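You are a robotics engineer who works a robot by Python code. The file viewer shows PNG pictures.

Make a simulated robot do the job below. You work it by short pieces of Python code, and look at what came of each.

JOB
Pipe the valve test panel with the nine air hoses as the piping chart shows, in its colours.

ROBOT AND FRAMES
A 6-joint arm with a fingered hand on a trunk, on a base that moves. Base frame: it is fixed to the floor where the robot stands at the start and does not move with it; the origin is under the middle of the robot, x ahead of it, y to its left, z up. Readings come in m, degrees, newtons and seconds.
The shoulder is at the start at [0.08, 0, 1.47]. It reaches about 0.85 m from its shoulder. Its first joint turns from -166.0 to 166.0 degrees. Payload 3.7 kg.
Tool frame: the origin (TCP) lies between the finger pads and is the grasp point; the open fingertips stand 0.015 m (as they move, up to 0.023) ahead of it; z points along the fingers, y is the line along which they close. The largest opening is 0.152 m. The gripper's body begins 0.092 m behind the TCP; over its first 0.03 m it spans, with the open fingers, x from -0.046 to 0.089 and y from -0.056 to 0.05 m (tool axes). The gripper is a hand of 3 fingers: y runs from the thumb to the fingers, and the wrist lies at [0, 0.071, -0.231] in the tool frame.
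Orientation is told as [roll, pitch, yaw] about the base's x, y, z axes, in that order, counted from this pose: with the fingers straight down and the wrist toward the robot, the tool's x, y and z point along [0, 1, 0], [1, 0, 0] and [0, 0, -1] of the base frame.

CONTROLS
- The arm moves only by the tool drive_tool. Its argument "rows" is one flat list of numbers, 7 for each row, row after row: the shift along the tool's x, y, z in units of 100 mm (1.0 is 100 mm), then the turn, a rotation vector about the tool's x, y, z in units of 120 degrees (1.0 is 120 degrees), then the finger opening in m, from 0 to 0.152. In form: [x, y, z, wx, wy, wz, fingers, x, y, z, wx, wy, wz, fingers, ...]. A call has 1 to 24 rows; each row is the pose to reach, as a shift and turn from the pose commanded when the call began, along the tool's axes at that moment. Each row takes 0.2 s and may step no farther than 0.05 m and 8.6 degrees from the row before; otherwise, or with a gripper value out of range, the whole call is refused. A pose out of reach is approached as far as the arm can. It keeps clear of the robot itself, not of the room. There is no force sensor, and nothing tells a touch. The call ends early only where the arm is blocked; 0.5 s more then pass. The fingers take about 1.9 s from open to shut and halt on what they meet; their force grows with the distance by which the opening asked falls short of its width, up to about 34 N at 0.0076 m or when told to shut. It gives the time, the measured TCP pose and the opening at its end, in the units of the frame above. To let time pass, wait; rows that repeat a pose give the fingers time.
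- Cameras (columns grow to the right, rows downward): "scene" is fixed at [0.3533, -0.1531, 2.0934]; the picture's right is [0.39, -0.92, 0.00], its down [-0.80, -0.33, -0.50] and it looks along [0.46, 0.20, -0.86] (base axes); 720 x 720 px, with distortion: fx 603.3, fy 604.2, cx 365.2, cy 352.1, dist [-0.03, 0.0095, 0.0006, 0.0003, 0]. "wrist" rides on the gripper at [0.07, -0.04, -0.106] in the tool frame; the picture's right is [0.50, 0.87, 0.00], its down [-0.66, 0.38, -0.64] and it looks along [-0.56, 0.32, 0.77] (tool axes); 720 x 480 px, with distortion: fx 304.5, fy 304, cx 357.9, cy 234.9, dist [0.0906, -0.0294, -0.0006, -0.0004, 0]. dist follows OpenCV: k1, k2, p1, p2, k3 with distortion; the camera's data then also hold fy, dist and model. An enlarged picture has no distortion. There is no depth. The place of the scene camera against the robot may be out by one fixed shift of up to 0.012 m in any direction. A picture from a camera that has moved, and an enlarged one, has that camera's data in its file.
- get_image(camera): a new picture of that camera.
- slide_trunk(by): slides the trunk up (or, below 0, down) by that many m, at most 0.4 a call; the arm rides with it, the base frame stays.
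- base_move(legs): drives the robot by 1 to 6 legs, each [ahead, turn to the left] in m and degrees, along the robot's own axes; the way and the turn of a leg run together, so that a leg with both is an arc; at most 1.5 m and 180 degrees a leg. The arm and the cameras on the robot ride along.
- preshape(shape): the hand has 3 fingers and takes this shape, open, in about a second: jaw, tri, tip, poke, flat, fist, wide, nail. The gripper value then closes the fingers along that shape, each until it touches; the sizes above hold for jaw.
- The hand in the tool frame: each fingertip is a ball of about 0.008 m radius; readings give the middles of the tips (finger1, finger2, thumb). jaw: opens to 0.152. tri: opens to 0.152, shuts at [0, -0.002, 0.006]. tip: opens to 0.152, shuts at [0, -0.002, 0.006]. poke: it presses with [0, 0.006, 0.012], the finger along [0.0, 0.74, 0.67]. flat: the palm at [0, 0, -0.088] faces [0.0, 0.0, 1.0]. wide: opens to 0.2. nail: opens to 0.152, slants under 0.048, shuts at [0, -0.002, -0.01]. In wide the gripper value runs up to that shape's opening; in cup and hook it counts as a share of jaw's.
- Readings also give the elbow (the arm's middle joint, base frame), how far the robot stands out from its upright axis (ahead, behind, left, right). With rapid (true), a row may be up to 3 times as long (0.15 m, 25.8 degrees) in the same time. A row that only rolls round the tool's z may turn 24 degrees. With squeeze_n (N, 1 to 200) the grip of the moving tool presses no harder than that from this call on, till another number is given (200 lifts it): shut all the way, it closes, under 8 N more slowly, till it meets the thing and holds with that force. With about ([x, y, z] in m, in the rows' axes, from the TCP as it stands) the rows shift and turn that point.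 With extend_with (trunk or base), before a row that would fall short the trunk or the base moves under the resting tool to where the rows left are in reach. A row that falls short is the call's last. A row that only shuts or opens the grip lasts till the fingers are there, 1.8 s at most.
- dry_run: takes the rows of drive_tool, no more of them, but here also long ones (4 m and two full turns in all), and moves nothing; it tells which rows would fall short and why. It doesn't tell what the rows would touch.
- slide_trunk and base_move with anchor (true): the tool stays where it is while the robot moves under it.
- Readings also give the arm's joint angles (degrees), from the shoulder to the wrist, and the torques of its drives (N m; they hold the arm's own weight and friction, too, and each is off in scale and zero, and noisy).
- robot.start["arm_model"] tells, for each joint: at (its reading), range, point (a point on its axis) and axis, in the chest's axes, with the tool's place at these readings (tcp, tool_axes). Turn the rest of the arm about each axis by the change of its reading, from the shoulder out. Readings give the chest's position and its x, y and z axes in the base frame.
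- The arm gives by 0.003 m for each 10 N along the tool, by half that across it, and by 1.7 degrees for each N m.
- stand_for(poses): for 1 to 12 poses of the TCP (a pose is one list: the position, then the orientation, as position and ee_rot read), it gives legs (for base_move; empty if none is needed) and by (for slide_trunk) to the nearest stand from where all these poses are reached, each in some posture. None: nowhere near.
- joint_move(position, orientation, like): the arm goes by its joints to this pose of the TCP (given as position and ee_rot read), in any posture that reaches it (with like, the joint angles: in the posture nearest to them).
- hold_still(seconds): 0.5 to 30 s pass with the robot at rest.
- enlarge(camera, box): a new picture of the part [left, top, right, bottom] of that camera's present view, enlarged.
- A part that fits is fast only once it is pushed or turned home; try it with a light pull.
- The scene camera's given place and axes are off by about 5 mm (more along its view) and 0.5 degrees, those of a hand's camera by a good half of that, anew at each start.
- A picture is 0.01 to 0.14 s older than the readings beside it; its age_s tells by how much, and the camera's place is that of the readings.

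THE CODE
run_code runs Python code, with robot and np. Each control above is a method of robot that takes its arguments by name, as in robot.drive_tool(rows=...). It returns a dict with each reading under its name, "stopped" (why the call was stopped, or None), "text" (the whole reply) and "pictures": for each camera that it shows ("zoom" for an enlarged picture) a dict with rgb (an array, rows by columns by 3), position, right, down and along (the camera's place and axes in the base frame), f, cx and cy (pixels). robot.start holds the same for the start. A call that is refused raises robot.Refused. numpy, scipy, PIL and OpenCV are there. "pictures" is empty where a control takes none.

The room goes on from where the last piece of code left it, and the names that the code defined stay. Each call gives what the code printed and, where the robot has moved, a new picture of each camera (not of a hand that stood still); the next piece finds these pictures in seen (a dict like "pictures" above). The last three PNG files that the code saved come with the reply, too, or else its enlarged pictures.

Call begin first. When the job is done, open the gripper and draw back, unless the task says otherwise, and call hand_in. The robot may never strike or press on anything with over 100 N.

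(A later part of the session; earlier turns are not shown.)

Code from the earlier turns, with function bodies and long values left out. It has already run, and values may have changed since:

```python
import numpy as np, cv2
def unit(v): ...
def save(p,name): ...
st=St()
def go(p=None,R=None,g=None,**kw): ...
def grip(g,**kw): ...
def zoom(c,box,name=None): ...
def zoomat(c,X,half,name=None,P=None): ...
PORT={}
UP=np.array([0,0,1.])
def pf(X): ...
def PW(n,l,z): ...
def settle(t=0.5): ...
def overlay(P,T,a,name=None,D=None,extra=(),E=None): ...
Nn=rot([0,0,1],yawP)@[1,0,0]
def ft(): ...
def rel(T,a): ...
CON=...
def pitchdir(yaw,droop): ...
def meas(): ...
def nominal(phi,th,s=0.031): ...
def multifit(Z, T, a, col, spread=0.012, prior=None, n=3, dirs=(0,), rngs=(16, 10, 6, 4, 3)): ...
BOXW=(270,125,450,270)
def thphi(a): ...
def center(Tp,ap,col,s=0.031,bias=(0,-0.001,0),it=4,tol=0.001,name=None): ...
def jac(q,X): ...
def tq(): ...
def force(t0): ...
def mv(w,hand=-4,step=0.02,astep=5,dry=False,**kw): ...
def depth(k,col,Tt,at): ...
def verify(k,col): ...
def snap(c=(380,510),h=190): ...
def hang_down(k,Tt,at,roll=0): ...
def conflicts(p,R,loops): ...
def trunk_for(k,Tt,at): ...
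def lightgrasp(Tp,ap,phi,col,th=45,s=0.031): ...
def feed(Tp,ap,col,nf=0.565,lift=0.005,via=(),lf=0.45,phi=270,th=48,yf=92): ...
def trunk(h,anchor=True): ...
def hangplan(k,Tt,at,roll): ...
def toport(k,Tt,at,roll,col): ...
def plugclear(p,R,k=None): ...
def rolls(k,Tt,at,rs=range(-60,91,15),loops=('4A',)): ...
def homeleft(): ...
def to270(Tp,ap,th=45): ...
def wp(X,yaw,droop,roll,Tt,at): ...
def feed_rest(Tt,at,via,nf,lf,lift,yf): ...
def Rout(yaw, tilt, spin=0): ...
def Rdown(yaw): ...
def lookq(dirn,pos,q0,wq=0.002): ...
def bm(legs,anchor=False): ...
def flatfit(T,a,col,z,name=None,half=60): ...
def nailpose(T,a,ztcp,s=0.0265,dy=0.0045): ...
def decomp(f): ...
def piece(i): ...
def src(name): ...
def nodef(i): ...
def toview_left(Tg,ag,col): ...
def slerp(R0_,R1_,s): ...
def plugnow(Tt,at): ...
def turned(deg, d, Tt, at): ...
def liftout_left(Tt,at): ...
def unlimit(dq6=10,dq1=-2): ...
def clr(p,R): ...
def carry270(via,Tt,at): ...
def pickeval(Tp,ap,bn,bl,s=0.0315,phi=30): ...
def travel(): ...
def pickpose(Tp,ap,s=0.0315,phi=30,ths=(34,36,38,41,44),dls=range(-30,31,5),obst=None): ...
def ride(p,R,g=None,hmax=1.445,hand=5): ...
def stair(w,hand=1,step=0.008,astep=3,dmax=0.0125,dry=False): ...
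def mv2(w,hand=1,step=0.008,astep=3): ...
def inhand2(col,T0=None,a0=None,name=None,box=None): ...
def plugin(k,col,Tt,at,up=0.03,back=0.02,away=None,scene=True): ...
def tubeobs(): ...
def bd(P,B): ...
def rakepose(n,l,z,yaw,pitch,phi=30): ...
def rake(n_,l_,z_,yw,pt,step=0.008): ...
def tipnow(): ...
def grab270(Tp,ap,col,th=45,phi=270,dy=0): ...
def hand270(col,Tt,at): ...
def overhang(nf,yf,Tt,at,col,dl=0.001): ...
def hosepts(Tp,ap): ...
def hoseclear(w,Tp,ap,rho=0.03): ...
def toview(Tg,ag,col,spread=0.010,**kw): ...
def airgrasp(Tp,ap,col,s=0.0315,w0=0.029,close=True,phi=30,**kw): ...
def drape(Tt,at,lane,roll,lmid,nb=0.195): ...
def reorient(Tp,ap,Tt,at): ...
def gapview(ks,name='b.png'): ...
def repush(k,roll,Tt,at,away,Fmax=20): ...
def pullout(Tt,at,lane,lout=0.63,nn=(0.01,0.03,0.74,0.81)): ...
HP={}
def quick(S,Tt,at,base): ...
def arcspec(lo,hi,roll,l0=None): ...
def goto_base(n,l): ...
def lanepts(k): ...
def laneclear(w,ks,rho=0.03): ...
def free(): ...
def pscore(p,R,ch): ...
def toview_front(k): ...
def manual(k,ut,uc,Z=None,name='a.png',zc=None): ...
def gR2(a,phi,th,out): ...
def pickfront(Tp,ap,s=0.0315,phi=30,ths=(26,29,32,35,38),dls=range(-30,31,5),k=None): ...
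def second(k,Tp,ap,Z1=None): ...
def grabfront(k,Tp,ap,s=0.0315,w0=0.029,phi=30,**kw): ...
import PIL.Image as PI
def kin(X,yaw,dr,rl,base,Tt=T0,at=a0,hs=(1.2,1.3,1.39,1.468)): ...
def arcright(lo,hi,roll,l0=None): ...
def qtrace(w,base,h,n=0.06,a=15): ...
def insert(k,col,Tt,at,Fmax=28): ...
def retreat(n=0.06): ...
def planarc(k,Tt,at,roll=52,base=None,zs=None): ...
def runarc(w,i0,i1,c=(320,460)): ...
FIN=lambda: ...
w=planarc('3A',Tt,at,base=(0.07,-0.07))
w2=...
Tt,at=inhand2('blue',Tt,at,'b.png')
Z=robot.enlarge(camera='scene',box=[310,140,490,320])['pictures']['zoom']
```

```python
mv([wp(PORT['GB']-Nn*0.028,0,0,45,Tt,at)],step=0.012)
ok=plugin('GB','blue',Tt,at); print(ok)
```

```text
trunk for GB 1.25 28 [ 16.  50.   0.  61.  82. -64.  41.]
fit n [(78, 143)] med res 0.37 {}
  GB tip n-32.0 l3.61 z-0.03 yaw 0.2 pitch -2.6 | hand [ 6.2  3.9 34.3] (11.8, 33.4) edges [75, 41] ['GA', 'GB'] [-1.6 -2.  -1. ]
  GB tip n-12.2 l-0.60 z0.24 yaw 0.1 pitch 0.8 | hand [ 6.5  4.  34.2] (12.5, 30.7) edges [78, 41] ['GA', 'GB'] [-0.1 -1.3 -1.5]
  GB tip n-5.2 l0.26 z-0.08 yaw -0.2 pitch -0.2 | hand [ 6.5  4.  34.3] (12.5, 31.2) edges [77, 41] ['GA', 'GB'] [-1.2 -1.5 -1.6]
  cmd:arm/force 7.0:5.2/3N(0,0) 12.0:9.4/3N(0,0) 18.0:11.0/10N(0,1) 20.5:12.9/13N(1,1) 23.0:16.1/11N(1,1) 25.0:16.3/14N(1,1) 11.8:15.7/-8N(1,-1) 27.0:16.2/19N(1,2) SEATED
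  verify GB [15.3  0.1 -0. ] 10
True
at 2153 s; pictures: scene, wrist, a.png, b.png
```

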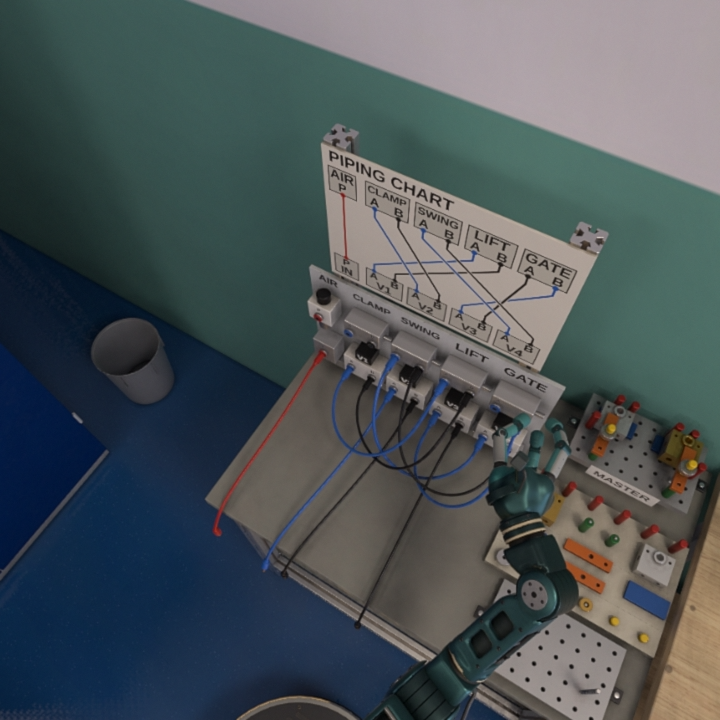

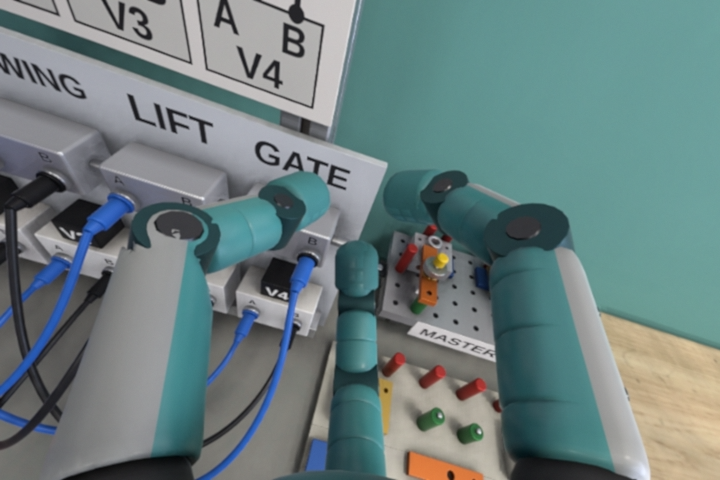

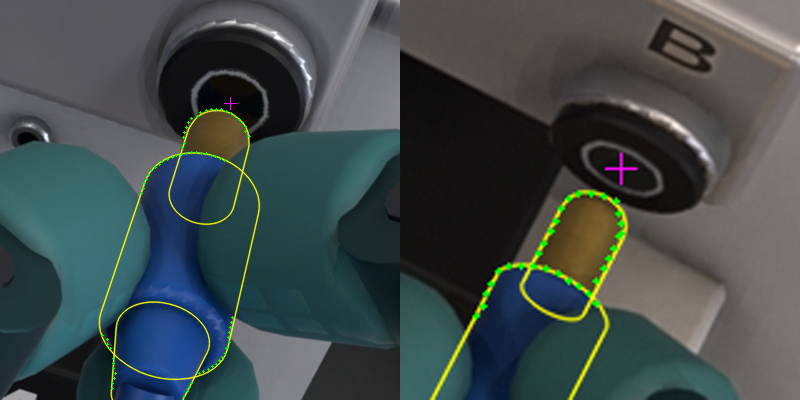

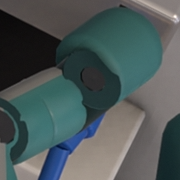

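```python
def refit(k,name='a.png'):
    col=CON[k][1]; res=[]; C=PW(HP[k][0]+0.003,HP[k][1]+0.004,0.810)
    for dr in (90,78,65):
        a0=pitchdir(178,dr-0.01)
        try:
            T,a=multifit(st.Z,C+a0*0.047,a0,col,spread=0.008); d=st.fitdat[0]; res.append((len(d[1]),T,a,d[2]))
        except Exception as e: print(e)
    n,T,a,E=max(res,key=lambda t:t[0]); b=pf(a); print('plug',pf(T),'yaw %.1f droop %.1f'%(np.degrees(np.arctan2(b[1],b[0])),-np.degrees(np.arcsin(a[2]))),n)
    overlay(st.Z,T,a,name,E=E); return T,a
retreat(); save(verify('GB','blue'),'b.png')
Tp,ap=toview_front('3B'); Tp,ap=refit('3B')
```

```text
travel [[0.77, -0.14, 1.43], [0.77, -0.12, 1.34], [0.74, -0.1, 1.25], [0.69, -0.08, 1.17], [0.63, -0.07, 1.1]]
  verify GB [15.2 -0.1 -0. ] 50
high 16.599208852758224
jmv {'m': 15.3, 'jump': 3.8, 'hand': 98.0, 'arm': 294.0, 'q': [-22.0, -8.0, 0.0, 116.0, -41.0, -98.0, -105.0], 'q5': 98.4} z [1.07 1.04 1.01 0.98 0.95 0.94] n [0.6  0.58 0.55 0.5  0.46 0.41]
{}
{'3B': 18}
fit n [(47, 115)] med res 0.74 {}
plug [ 0.4826 -0.009   0.7554] yaw 168.7 droop 80.1
fit n [(110, 110)] med res 0.47 {}
fit n [(105, 114)] med res 0.39 {}
fit n [(55, 138)] med res 0.50 {}
plug [ 0.4787 -0.0135  0.7639] yaw 29.2 droop 89.2 110
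at 2169 s; pictures: scene, wrist, b.png, a.png
```

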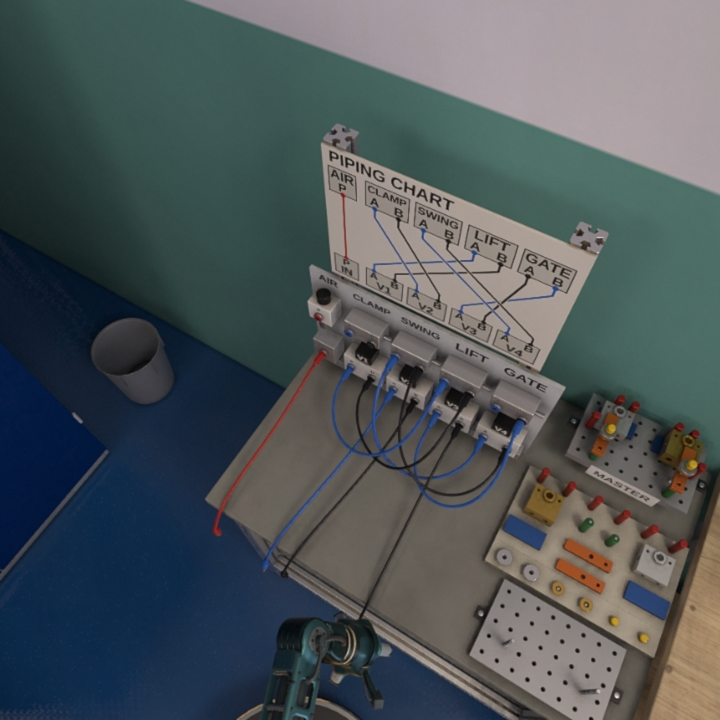

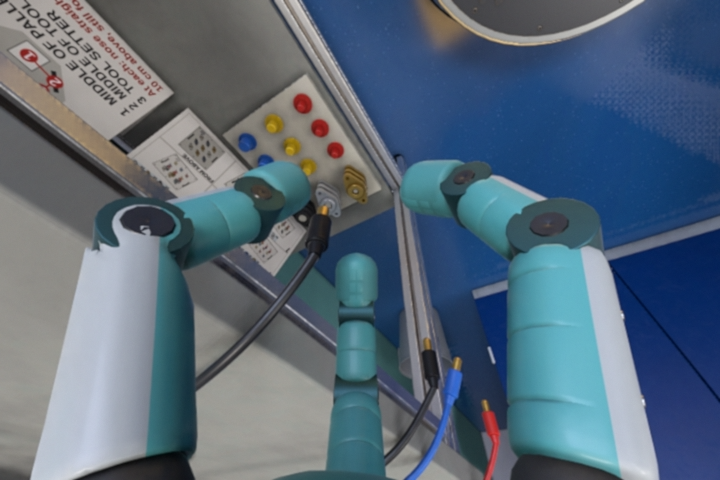

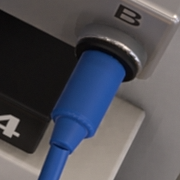

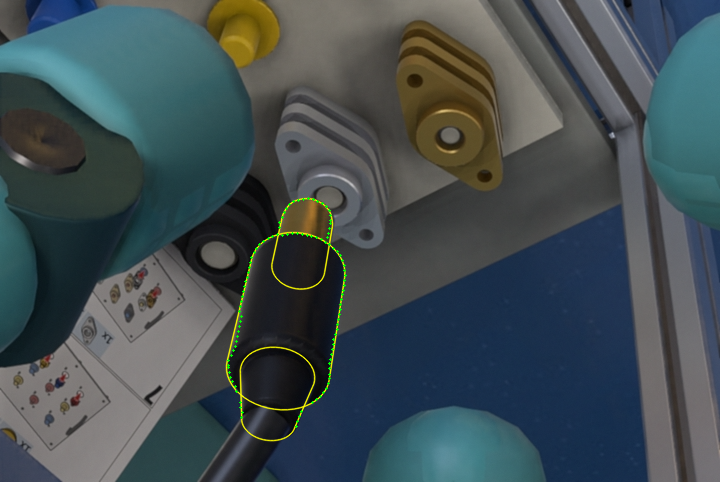

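```python
T1,a1=Tp,ap
Tp,ap=second('3B',Tp,ap)
assert np.linalg.norm(Tp-T1)<0.005
Tp=0.5*(Tp+T1); ap=unit(ap+a1)
Tt,at=grabfront('3B',Tp,ap,s=0.0327)
```

```text
pick th 32 dyaw 0 clear 14.5 margin 19.8 neigh 99
fit n [(130, 162)] med res 0.25 {}
fit n [(108, 114), (130, 163)] med res 0.71 {}
single [ 0.4792 -0.0139  0.7644] [-0.0091 -0.0061 -0.9999] both [ 0.4775 -0.0148  0.7663] [ 0.0155  0.0117 -0.9998]
pick th 32 dyaw 0 clear 15.2 margin 19.1 neigh 99
fit n [(98, 140)] med res 0.14 {}
  centre err [2.2662 0.0504 2.2407] (33.2, 28.2) track [1.4485 1.8547 0.645 ]
fit n [(96, 143)] med res 0.15 {}
  centre err [ 0.2277  0.2966 -0.6569] (33.2, 28.3) track [0.4492 0.439  1.2698]
s 18.5 up 11.9 left -13.8 d 18.3 | s 38.4 up -21.7 left -5.9 d 22.5 | s 37.9 up 6.8 left 20.7 d 21.8
('rho', array([11.4, 14.7, 10.8]), 'z', array([6.3, 5.9, 5.5]), 'w', 0.0105, 'h', array([-60.1, -49.4, -50.4]))
  T_t [ 5.2  9.7 36. ] (20.2, 39.4) [28, 25, 38, 25]
s 27.4 up -12.6 left -0.2 d 12.6 | s 33.6 up 7.8 left 6.8 d 10.3 | s 34.5 up -0.5 left -13.6 d 13.6
at 2176 s; pictures: scene, wrist, a.png, b.png
```

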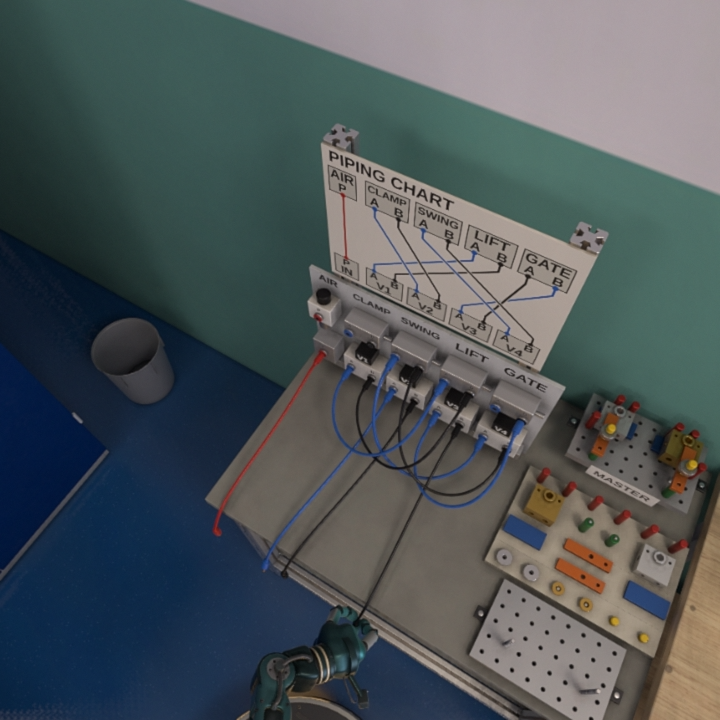

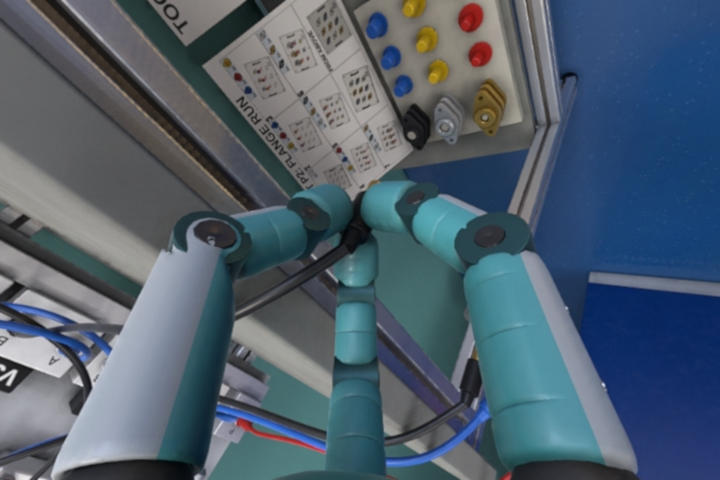

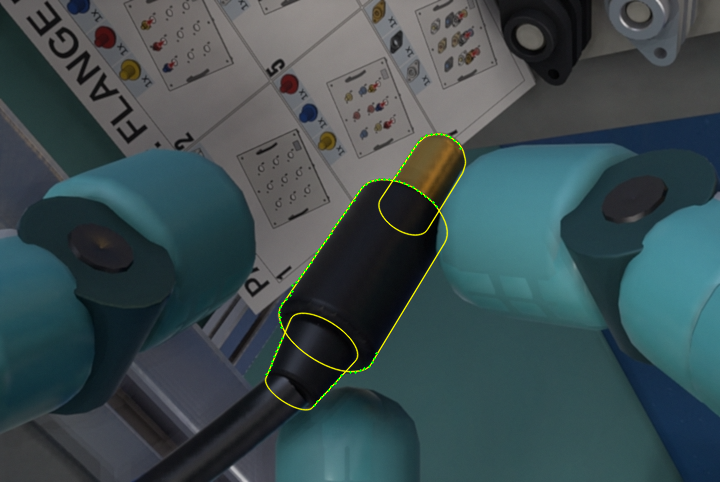

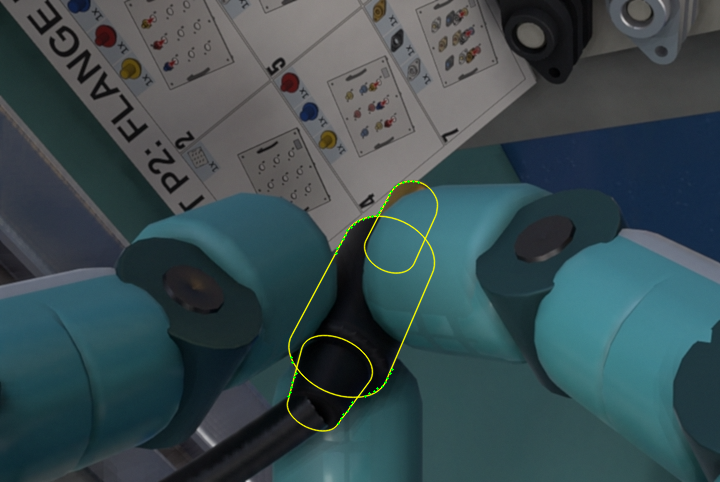

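```python
def regrip(k,Tp,ap,s=0.033,bias=(0,-0.002,0)):
    col=CON[k][1]; grip(0.029,quiet=True); robot.hold_still(seconds=1.0); settle()
    Tt,at=center(Tp,ap,col,s,bias=bias,name='a.png',tol=0.0008); rel(Tt,at)
    grip(0.0,squeeze_n=10,quiet=True); settle(0.5); print(ft())
    th,ph=thphi(at); return inhand2(col,*nominal(ph,th-11,s-0.002),name='b.png')
Tt,at=regrip('3B',Tp,ap)
```

```text
fit n [(99, 143)] med res 0.12 {}
  centre err [ 0.928   0.4892 -0.9416] (33.6, 27.1) track [0.7181 0.6792 1.5698]
fit n [(99, 144)] med res 0.14 {}
  centre err [ 0.1035 -0.3987 -0.2312] (33.6, 26.2) track [1.9856 0.8283 0.98  ]
s 19.7 up 4.8 left -19.3 d 19.9 | s 39.5 up -23.1 left 1.6 d 23.2 | s 37.7 up 13.6 left 14.9 d 20.2
('rho', array([12.8, 11.8, 13.9]), 'z', array([5.1, 5.5, 5.4]), 'w', 0.0136, 'h', array([-60.3, -50.6, -50. ]))
  T_t [ 8.7  4.3 33.6] (20.0, 31.9) [58, 57, 60, 46]
s 25.7 up -12.6 left 1.7 d 12.7 | s 31.4 up 5.5 left 11.1 d 12.4 | s 32.2 up 4.9 left -11.6 d 12.6
at 2182 s; pictures: scene, wrist, a.png, b.png
```

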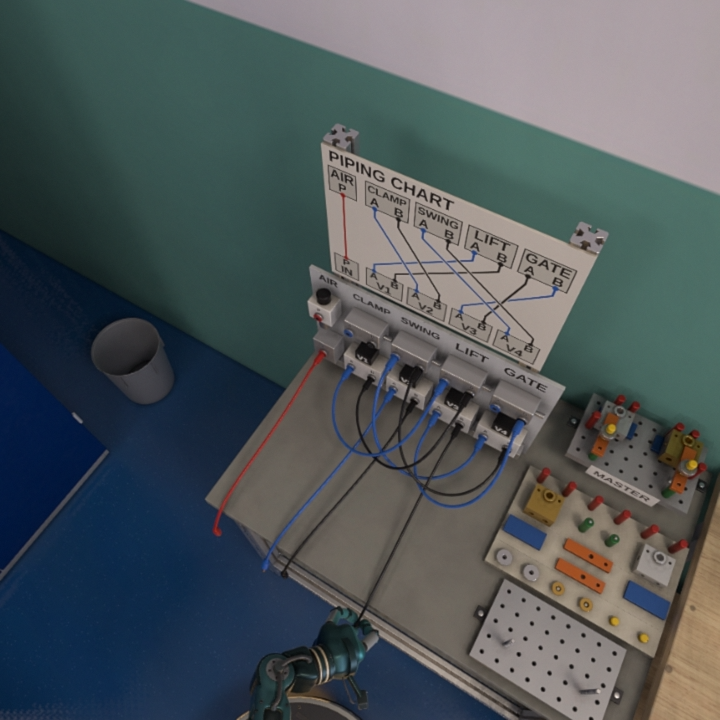

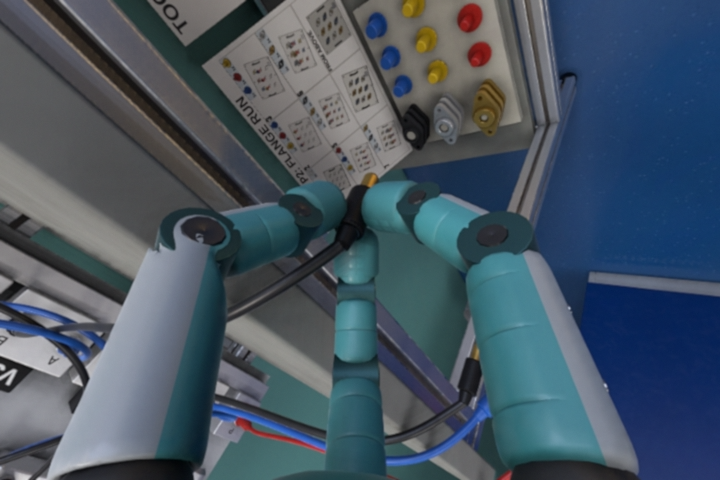

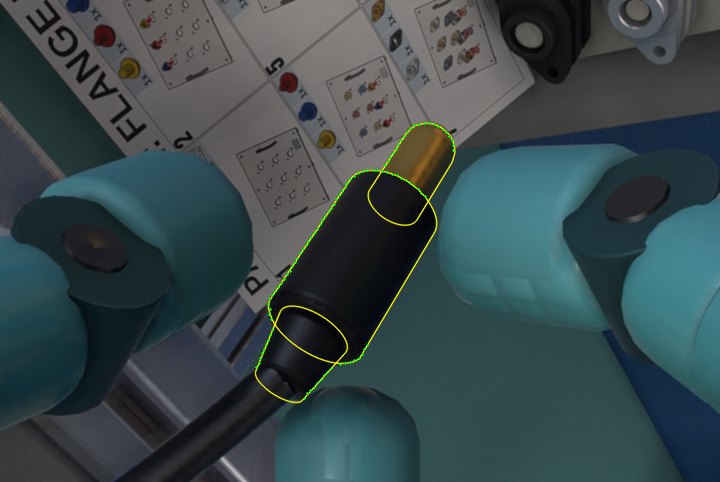

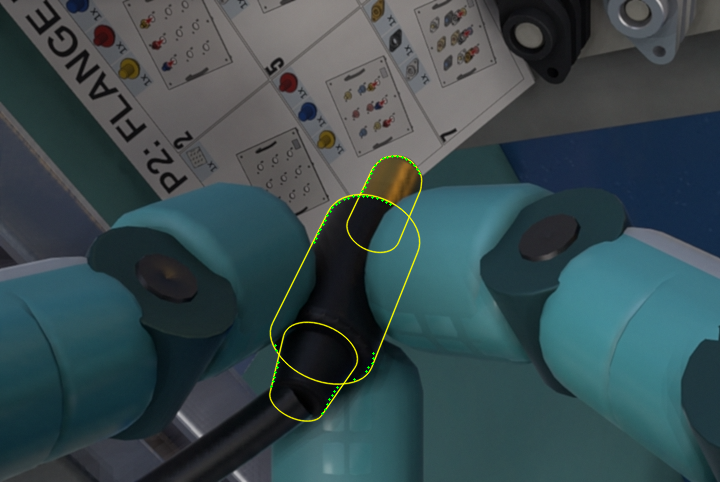

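```python
w=planarc('3B',Tt,at)
runarc(w,0,5,c=(370,500))
```

```text
plug [ 0.4821 -0.0157  0.7666] 5 77
tuned 21.9
[[  0.45  -0.02   0.79 178.    80.9    0.61]
 [  0.44  -0.02   0.84 175.    50.   -10.14]
 [  0.46   0.08   0.93 154.35  19.76 -63.12]
 [  0.55   0.21   0.98 113.22   2.98 -62.9 ]
 [  0.64   0.26   1.08  61.8    5.   -57.  ]
 [  0.73   0.15   1.18  24.58  -9.49  26.15]
 [  0.76   0.03   1.19   7.35  -6.91  36.19]
 [  0.84  -0.06   1.14   0.     0.    52.  ]]
mv: clear 22 cap 18.0 [(0, 68, 1.466, 18)]
{} [{}, {}, {}, {}, {}, {}, {}, {}] [25, 22, 24, 34, 33, 39, 46, 48]
('rho', array([12.5, 11.8, 13.8]), 'z', array([4.9, 5.5, 6.6]), 'w', 0.0119)
at 2193 s; pictures: scene, wrist, a.png
```

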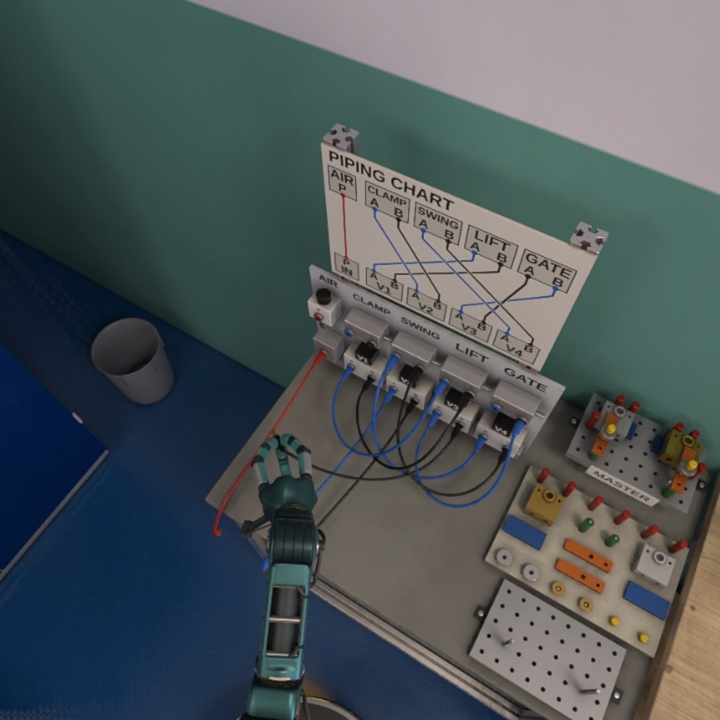

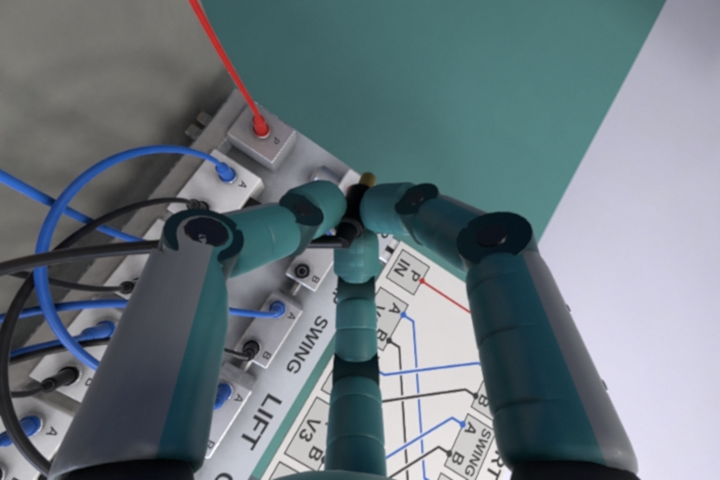

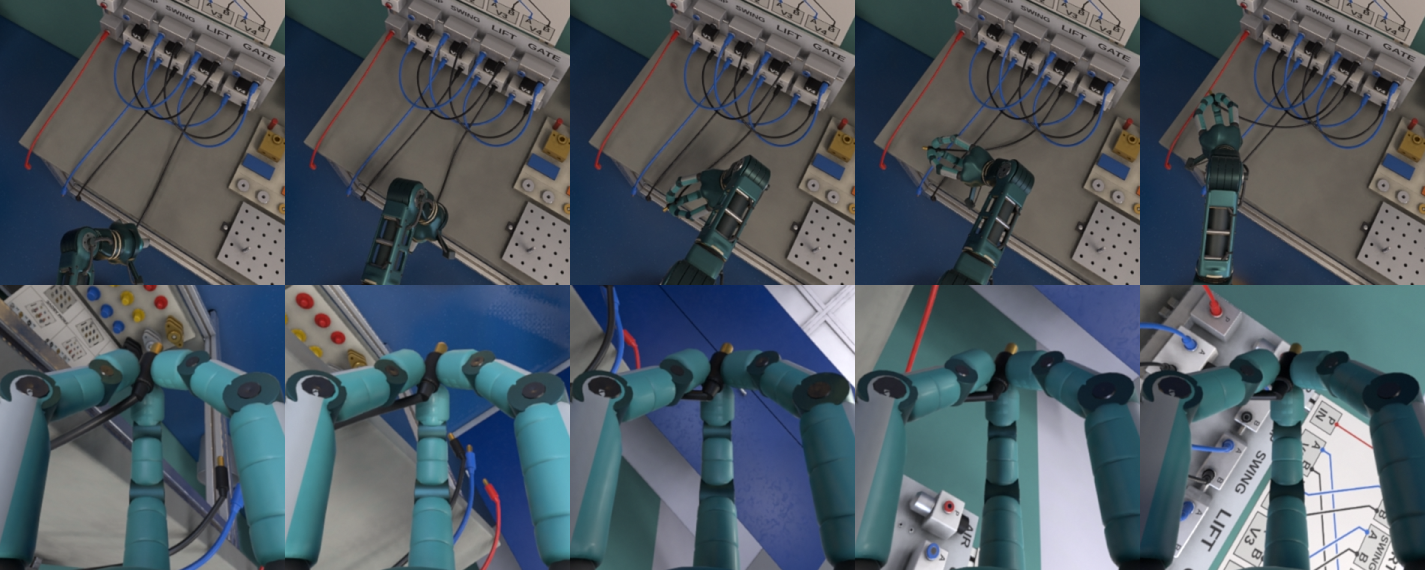

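```python
w2=[wp(PW(0.675,0.13,1.15),30,-4,16,Tt,at),wp(PW(0.705,0.0,1.16),10,2,46,Tt,at),wp(PW(0.77,-0.058,1.15),0,0,50,Tt,at),wp(PW(0.845,-0.063,1.135),0,0,50,Tt,at)]
mv(w2,dry=True); print([conflicts(p,R,FIN()) for p,R,g in w2])
runarc(w2,0,4,c=(390,460))
Tt,at=inhand2('black',Tt,at,'b.png')
rolls('GA',Tt,at,rs=(-50,-45,-40,35,40,45,50,55),loops=FIN())
```

```text
mv: clear 71 cap 18.0 [(0, 34, 1.466, 24)]
[{}, {}, {}, {}]
('rho', array([11.9, 11.8, 13.8]), 'z', array([4. , 5.5, 6.6]), 'w', 0.0119)
  T_t [ 6.3  3.9 36.9] (17.3, 32.7) [32, 54, 57, 57]
s 30.0 up 8.8 left -11.0 d 14.1 | s 33.6 up -10.2 left -4.8 d 11.2 | s 33.2 up 6.5 left 10.9 d 12.7
 roll -50 plug 16 LB box 10 kin 39 {'1A': {'cam': 3}}
 roll -45 plug 16 GB box 10 kin 40 {'1A': {'cam': 10}}
 roll -40 plug 14 GB box 10 kin 41 {}
 roll 35 plug 13 LB box 10 kin 42 {'3A': {'fing': 3, 'palm': 4}}
 roll 40 plug 15 LB box 10 kin 40 {'3A': {'fing': 5, 'palm': 2}}
 roll 45 plug 17 LB box 10 kin 39 {'3A': {'fing': 8, 'palm': 0}}
 roll 50 plug 15 GB box 10 kin 37 {'3A': {'fing': 11, 'palm': -2}}
 roll 55 plug 11 GB box 10 kin 36 {'3A': {'palm': -4}}
at 2202 s; pictures: scene, wrist, a.png, b.png
```

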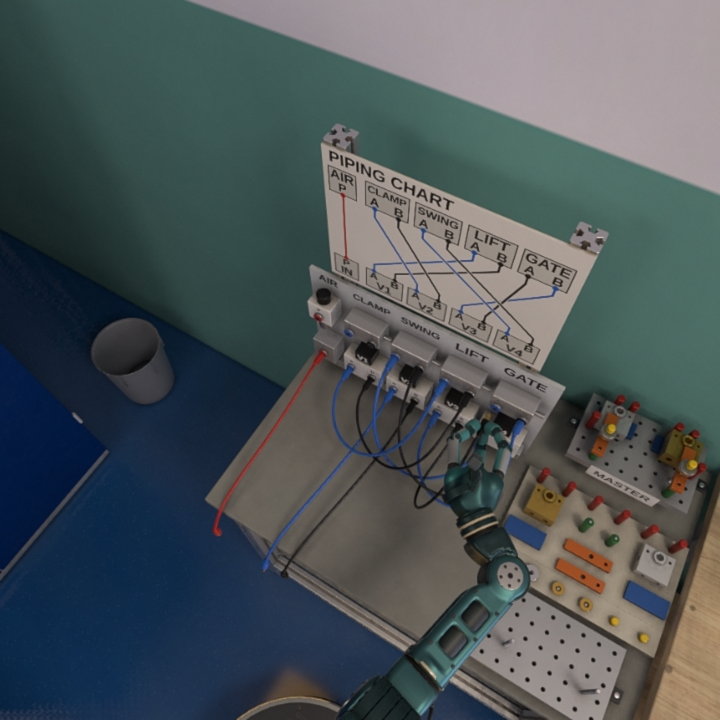

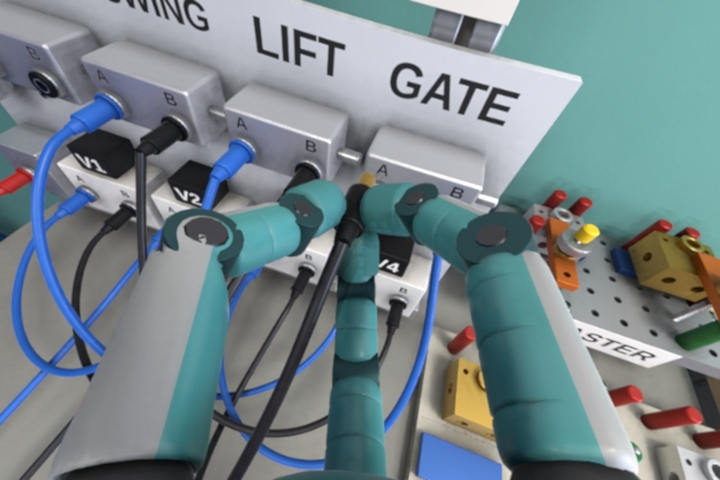

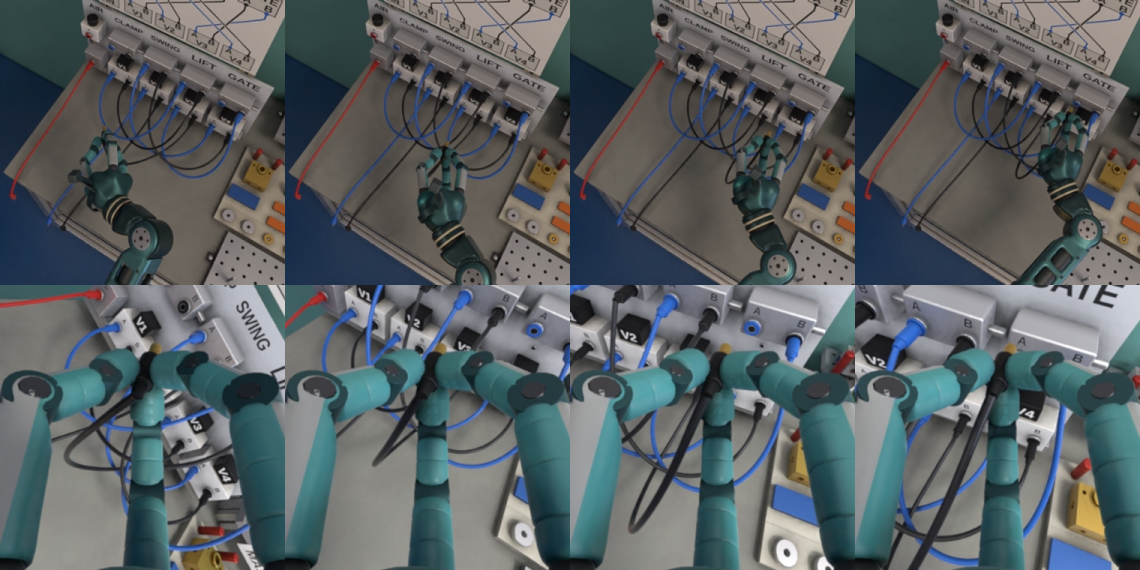

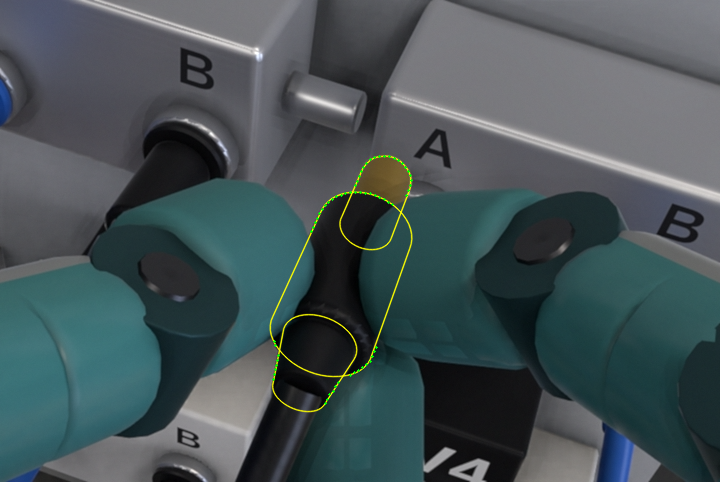

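```python
mv([wp(PORT['GA']-Nn*0.028,0,0,45,Tt,at)],step=0.012)
ok=plugin('GA','black',Tt,at); print(ok)
```

```text
trunk for GA 1.19 28 [ 12.  53.   0.  67.  77. -66.  52.]
fit n [(85, 148)] med res 0.32 {}
  GA tip n-31.5 l2.56 z2.75 yaw 1.3 pitch -1.0 | hand [ 7.8  2.1 33.4] (15.8, 32.3) edges [79, 44] ['GA'] [-1.1 -1.1 -0.2]
  GA tip n-13.3 l0.96 z-1.02 yaw -0.1 pitch -1.0 | hand [ 7.7  2.  33.2] (15.3, 34.1) edges [76, 43] ['GA'] [-0.6 -1.3 -0.2]
  GA tip n-4.8 l-0.93 z0.18 yaw 0.1 pitch 1.4 | hand [ 8.5  1.7 32.2] (15.9, 30.6) edges [70, 42] ['GA'] [-1.4 -2.6 -0.2]
  GA tip n-6.3 l-0.62 z-0.66 yaw 0.1 pitch 0.5 | hand [ 8.4  1.7 32.4] (15.9, 31.2) edges [70, 43] ['GA'] [-1.1 -0.4 -0. ]
  cmd:arm/force 7.0:5.0/3N(-0,1) 12.0:8.7/6N(1,0) 18.0:10.8/16N(2,2) 20.5:11.2/21N(2,3) 23.0:11.6/24N(2,3) 25.0:12.7/26N(3,4) 27.0:13.1/28N(2,4) 8.6:10.7/-6N(0,-2) NOT SURE
False
at 2224 s; pictures: scene, wrist, a.png
```

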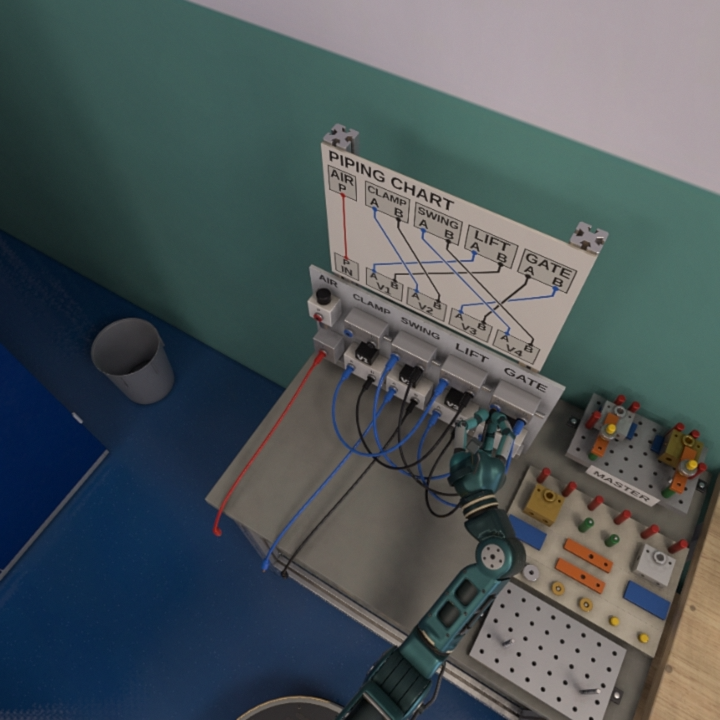

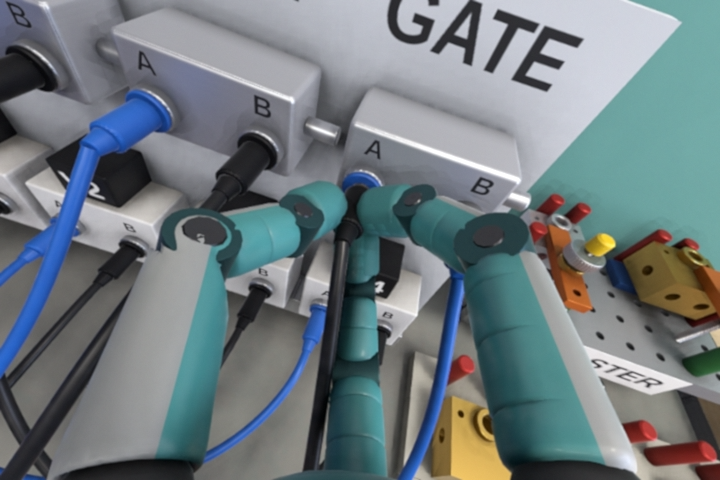

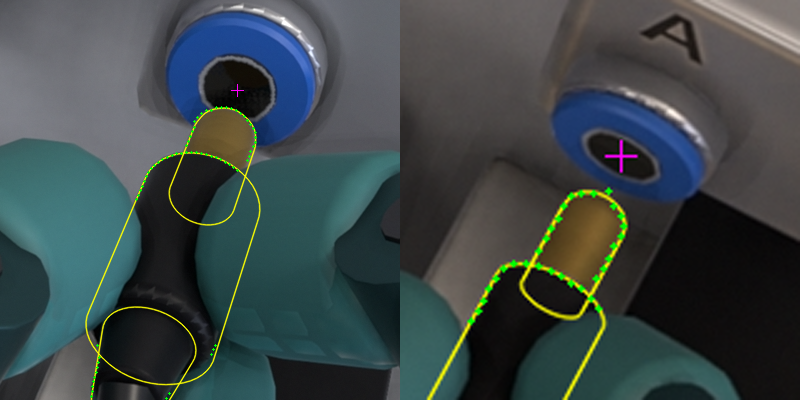

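```python
Z=zoomat('scene',PORT['GA'],22); Z2=zoom('wrist',BOXW)
save(np.hstack([np.array(PI.fromarray(Z['rgb']).resize((480,480))),Z2['rgb'][:480]]),'a.png')
p,R=meas()[:2]; print(clr(p,R),plugclear(p,R,'GA'),ft()[:6], pf(p+R@st.Tt-PORT['GA'])*1e3)
```

```text
{'fing': 12, 'palm': 105, 'wrist': 108, 'cam': 132} (np.float64(14.498508730757452), 'GB') ('rho', array([ 9.3,  9.8, 14.2]), 'z', array([3.9, 3.4, 5. ]), 'w', 0.0129) [10.1171 -2.3801  1.8635]
at 2224 s; pictures: a.png
```

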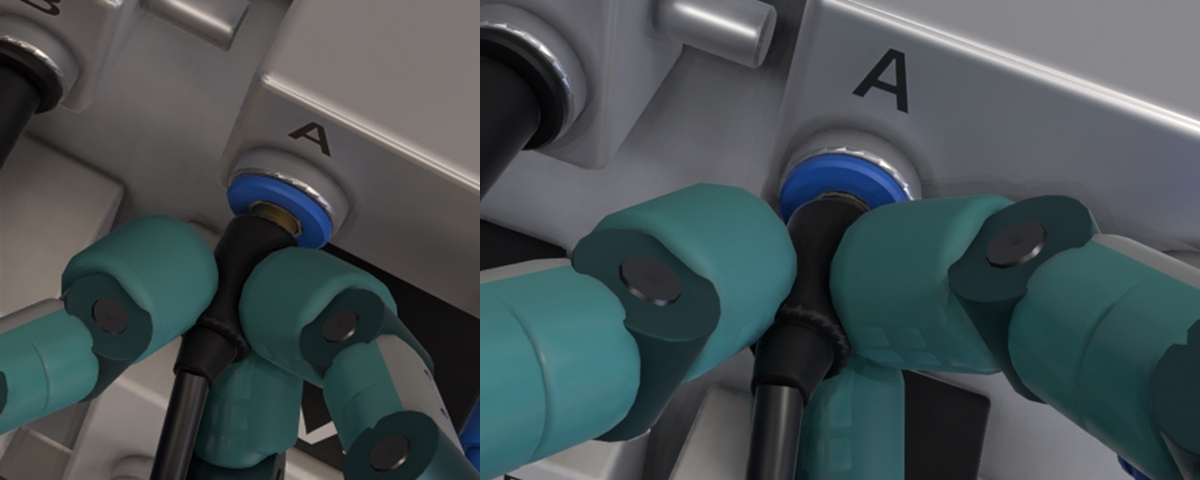

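```python
from scipy.spatial.transform import Rotation as SR
def insert(k,col,Tt,at,Fmax=27):
    assert st.aligned
    t0=tq(); Rc0=st.cR.copy(); Tc0=st.cp+Rc0@Tt+Nn*st.gap; pm,Rm0=meas()[:2]; Tm0=pm+Rm0@Tt+Nn*st.gap; log=[]; c=dict(r=np.zeros(3),x=np.zeros(3))
    def cmd(d,**kw):
        R=SR.from_rotvec(c['r']).as_matrix()@Rc0; go(Tc0+Nn*d+c['x']-R@Tt,R,step=0.003,quiet=True,**kw); settle()
    def step(d,gain=0.0,**kw):
        cmd(d,**kw); F=force(t0); p,R=meas()[:2]; e=p+R@Tt-Tm0; A=e@Nn*1e3; rv=SR.from_matrix(R@Rm0.T).as_rotvec(); rv=rv-Nn*(rv@Nn); e=e-Nn*(e@Nn)
        log.append('%.1f:%.1f/%.0fN(%.1f,%.1f|%.1f,%.1f)'%(d*1e3,A,F[0],*(pf(e)[1:3]*1e3),*np.degrees(pf(rv)[1:3])))
        if gain:
            c['r']=c['r']-gain*rv; c['x']=c['x']-gain*0.6*e
            n=np.linalg.norm(c['r']); c['r']*=min(1,0.07/(n+1e-9)); n=np.linalg.norm(c['x']); c['x']*=min(1,0.004/(n+1e-9))
        return F,A
    def out(): c['r']=np.zeros(3); c['x']=np.zeros(3)
    F,A=step(0.007)
    if F[0]>9 or A<2.5: cmd(-0.006); print('did not enter',log); return False
    F,A=step(0.012,squeeze_n=30)
    if A<6.5: cmd(-0.006,squeeze_n=10); print('stuck early',log); return False
    for d in (0.018,0.0205,0.0225,0.0245,0.026,0.0275,0.029):
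        F,A=step(d,gain=1.0)
        if (A>15.2 and F[0]>12.5) or F[0]>Fmax: break
    Am=A; dm=d; back=A*1e-3-0.0045; keep=dict(c); out()
    F,A=step(back)
    if F[0]>-3.5: back-=0.002; F,A=step(back)
    ok=A>13.2 and F[0]<-3.0 and Am-A<3.5
    if ok: c.update(keep); step(min(dm+0.002,Am*1e-3+0.011)); out()
    cmd(Am*1e-3); print('  cmd:arm/force',' '.join(log),'SEATED' if ok else 'NOT SURE'); return ok
t0=tq(); p0=st.cp.copy()
for d in (0.006,0.010,0.014,0.02,0.026):
    go(p0-Nn*d,step=0.003,quiet=True); settle(); print(d,(meas()[0]-p0)@Nn*1e3,force(t0))
    assert force(t0)[0]>-15
Tt,at=inhand2('black',st.Tt,st.at,'b.png')
ok=plugin('GA','black',Tt,at); print(ok)
```

```text
0.006 -5.103480030652098 [-7.7 -0.9 -1.2]
0.01 -9.84178624815512 [-2.2 -1.3 -1. ]
0.014 -13.64455413683607 [-3.1 -2.2  0.1]
0.02 -20.71379294525535 [-2.5 -2.   0. ]
0.026 -27.0046436820434 [-2.6 -2.1 -0.1]
  T_t [ 3.3  2.7 36.5] (12.4, 41.6) [47, 17, 45, 45]
s 30.5 up 7.9 left -9.4 d 12.2 | s 33.3 up -7.4 left -4.5 d 8.7 | s 33.7 up 5.2 left 11.3 d 12.4
  trunk for GA 1.193 31 [ 12.  52.   0.  67.  77. -64.  51.]
fit n [(73, 140)] med res 0.32 {}
  GA tip n-14.7 l-0.22 z-2.02 yaw 0.9 pitch -4.7 | hand [ 5.1  1.6 32.3] (12.1, 46.5) edges [71, 39] ['GA'] [-0.8 -1.4 -0.2]
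  GA tip n-11.5 l0.17 z-0.19 yaw -0.0 pitch 0.1 | hand [ 5.4  1.6 31.9] (12.4, 45.7) edges [63, 41] ['GA'] [-0.4 -1.5 -0.2]
  GA tip n-5.3 l0.96 z1.26 yaw 0.1 pitch 0.8 | hand [ 5.9  1.3 31.4] (12.6, 42.4) edges [64, 41] ['GA'] [-2.5 -1.5 -0.1]
  GA tip n-5.9 l0.26 z0.80 yaw 0.1 pitch 1.2 | hand [ 5.3  1.6 32.7] (12.9, 41.0) edges [66, 42] ['GA'] [-1.3 -1.6 -0.1]
  cmd:arm/force 7.0:5.5/4N(0.0,-0.8|0.2,0.1) 12.0:10.2/5N(0.2,-0.1|0.1,0.1) 18.0:11.5/13N(0.3,0.2|0.2,0.1) 20.5:14.8/10N(0.6,-0.0|0.2,-0.1) 22.5:15.5/14N(0.1,-0.2|-0.0,0.1) 11.0:15.8/-6N(0.3,-0.3|0.3,-0.2) 24.5:15.7/18N(-0.3,0.1|-0.1,-0.1) SEATED
  verify GA [16.2  1.6 -0. ] 20
True
at 2250 s; pictures: scene, wrist, a.png, b.png
```

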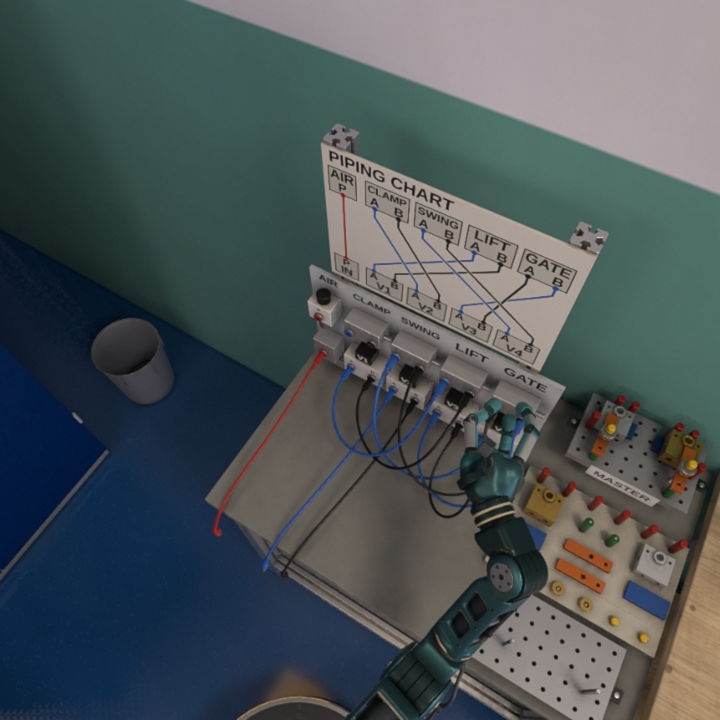

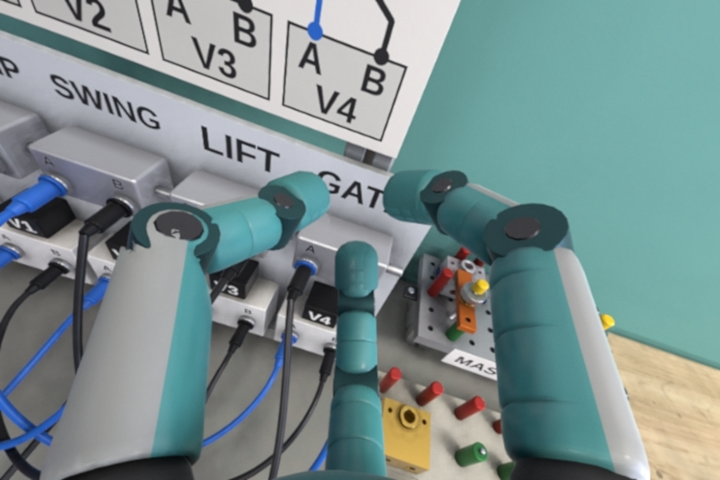

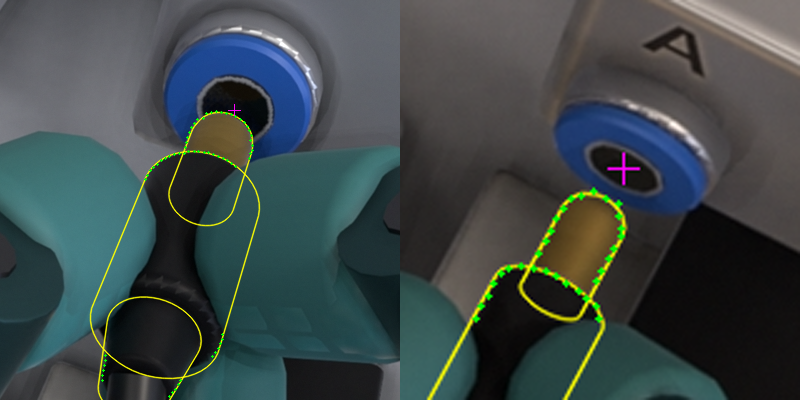

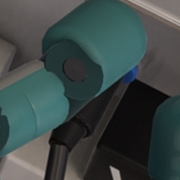

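```python
mv([(st.cp+UP*0.03-Nn*0.06,None,None)],step=0.025)
goto_base(0.062,0.085); print(pf(np.array(st.r['chest position'])))
save(zoomat('scene',PW(0.68,0.1,0.95),190)['rgb'],'b.png')
Tp,ap=toview_front('2B'); Tp,ap=refit('2B')
```

```text
travel [[0.77, -0.09, 1.48], [0.77, -0.1, 1.38], [0.75, -0.09, 1.28], [0.7, -0.08, 1.19], [0.63, -0.07, 1.1]]
base [0.0783 0.0836 1.4639] [0.0863, 0.0725, -7.6] None tcp [0.6192 0.0896 1.0775]
base [0.0598 0.0857 1.4635] [0.076, 0.0783, -7.7] None tcp [0.6007 0.0887 1.0782]
[0.0598 0.0857 1.4635]
high 13.638485336386083
jmv {'m': 13.6, 'jump': 3.4, 'hand': 97.0, 'arm': 304.0, 'q': [-25.0, -5.0, 0.0, 113.0, -42.0, -101.0, -103.0], 'q5': 100.0} z [1.07 1.04 1.01 0.98 0.95 0.94] n [0.6  0.58 0.54 0.5  0.46 0.42]
{}
{'2A': 18, '2B': 18}
fit n [(46, 121)] med res 0.37 {}
plug [0.478  0.1617 0.777 ] yaw 115.0 droop 81.5
fit n [(118, 118)] med res 0.35 {}
fit n [(110, 119)] med res 0.48 {}
fit n [(59, 141)] med res 1.57 {}
plug [0.4823 0.1651 0.7695] yaw -130.9 droop 89.7 118
at 2278 s; pictures: scene, wrist, b.png, a.png
```

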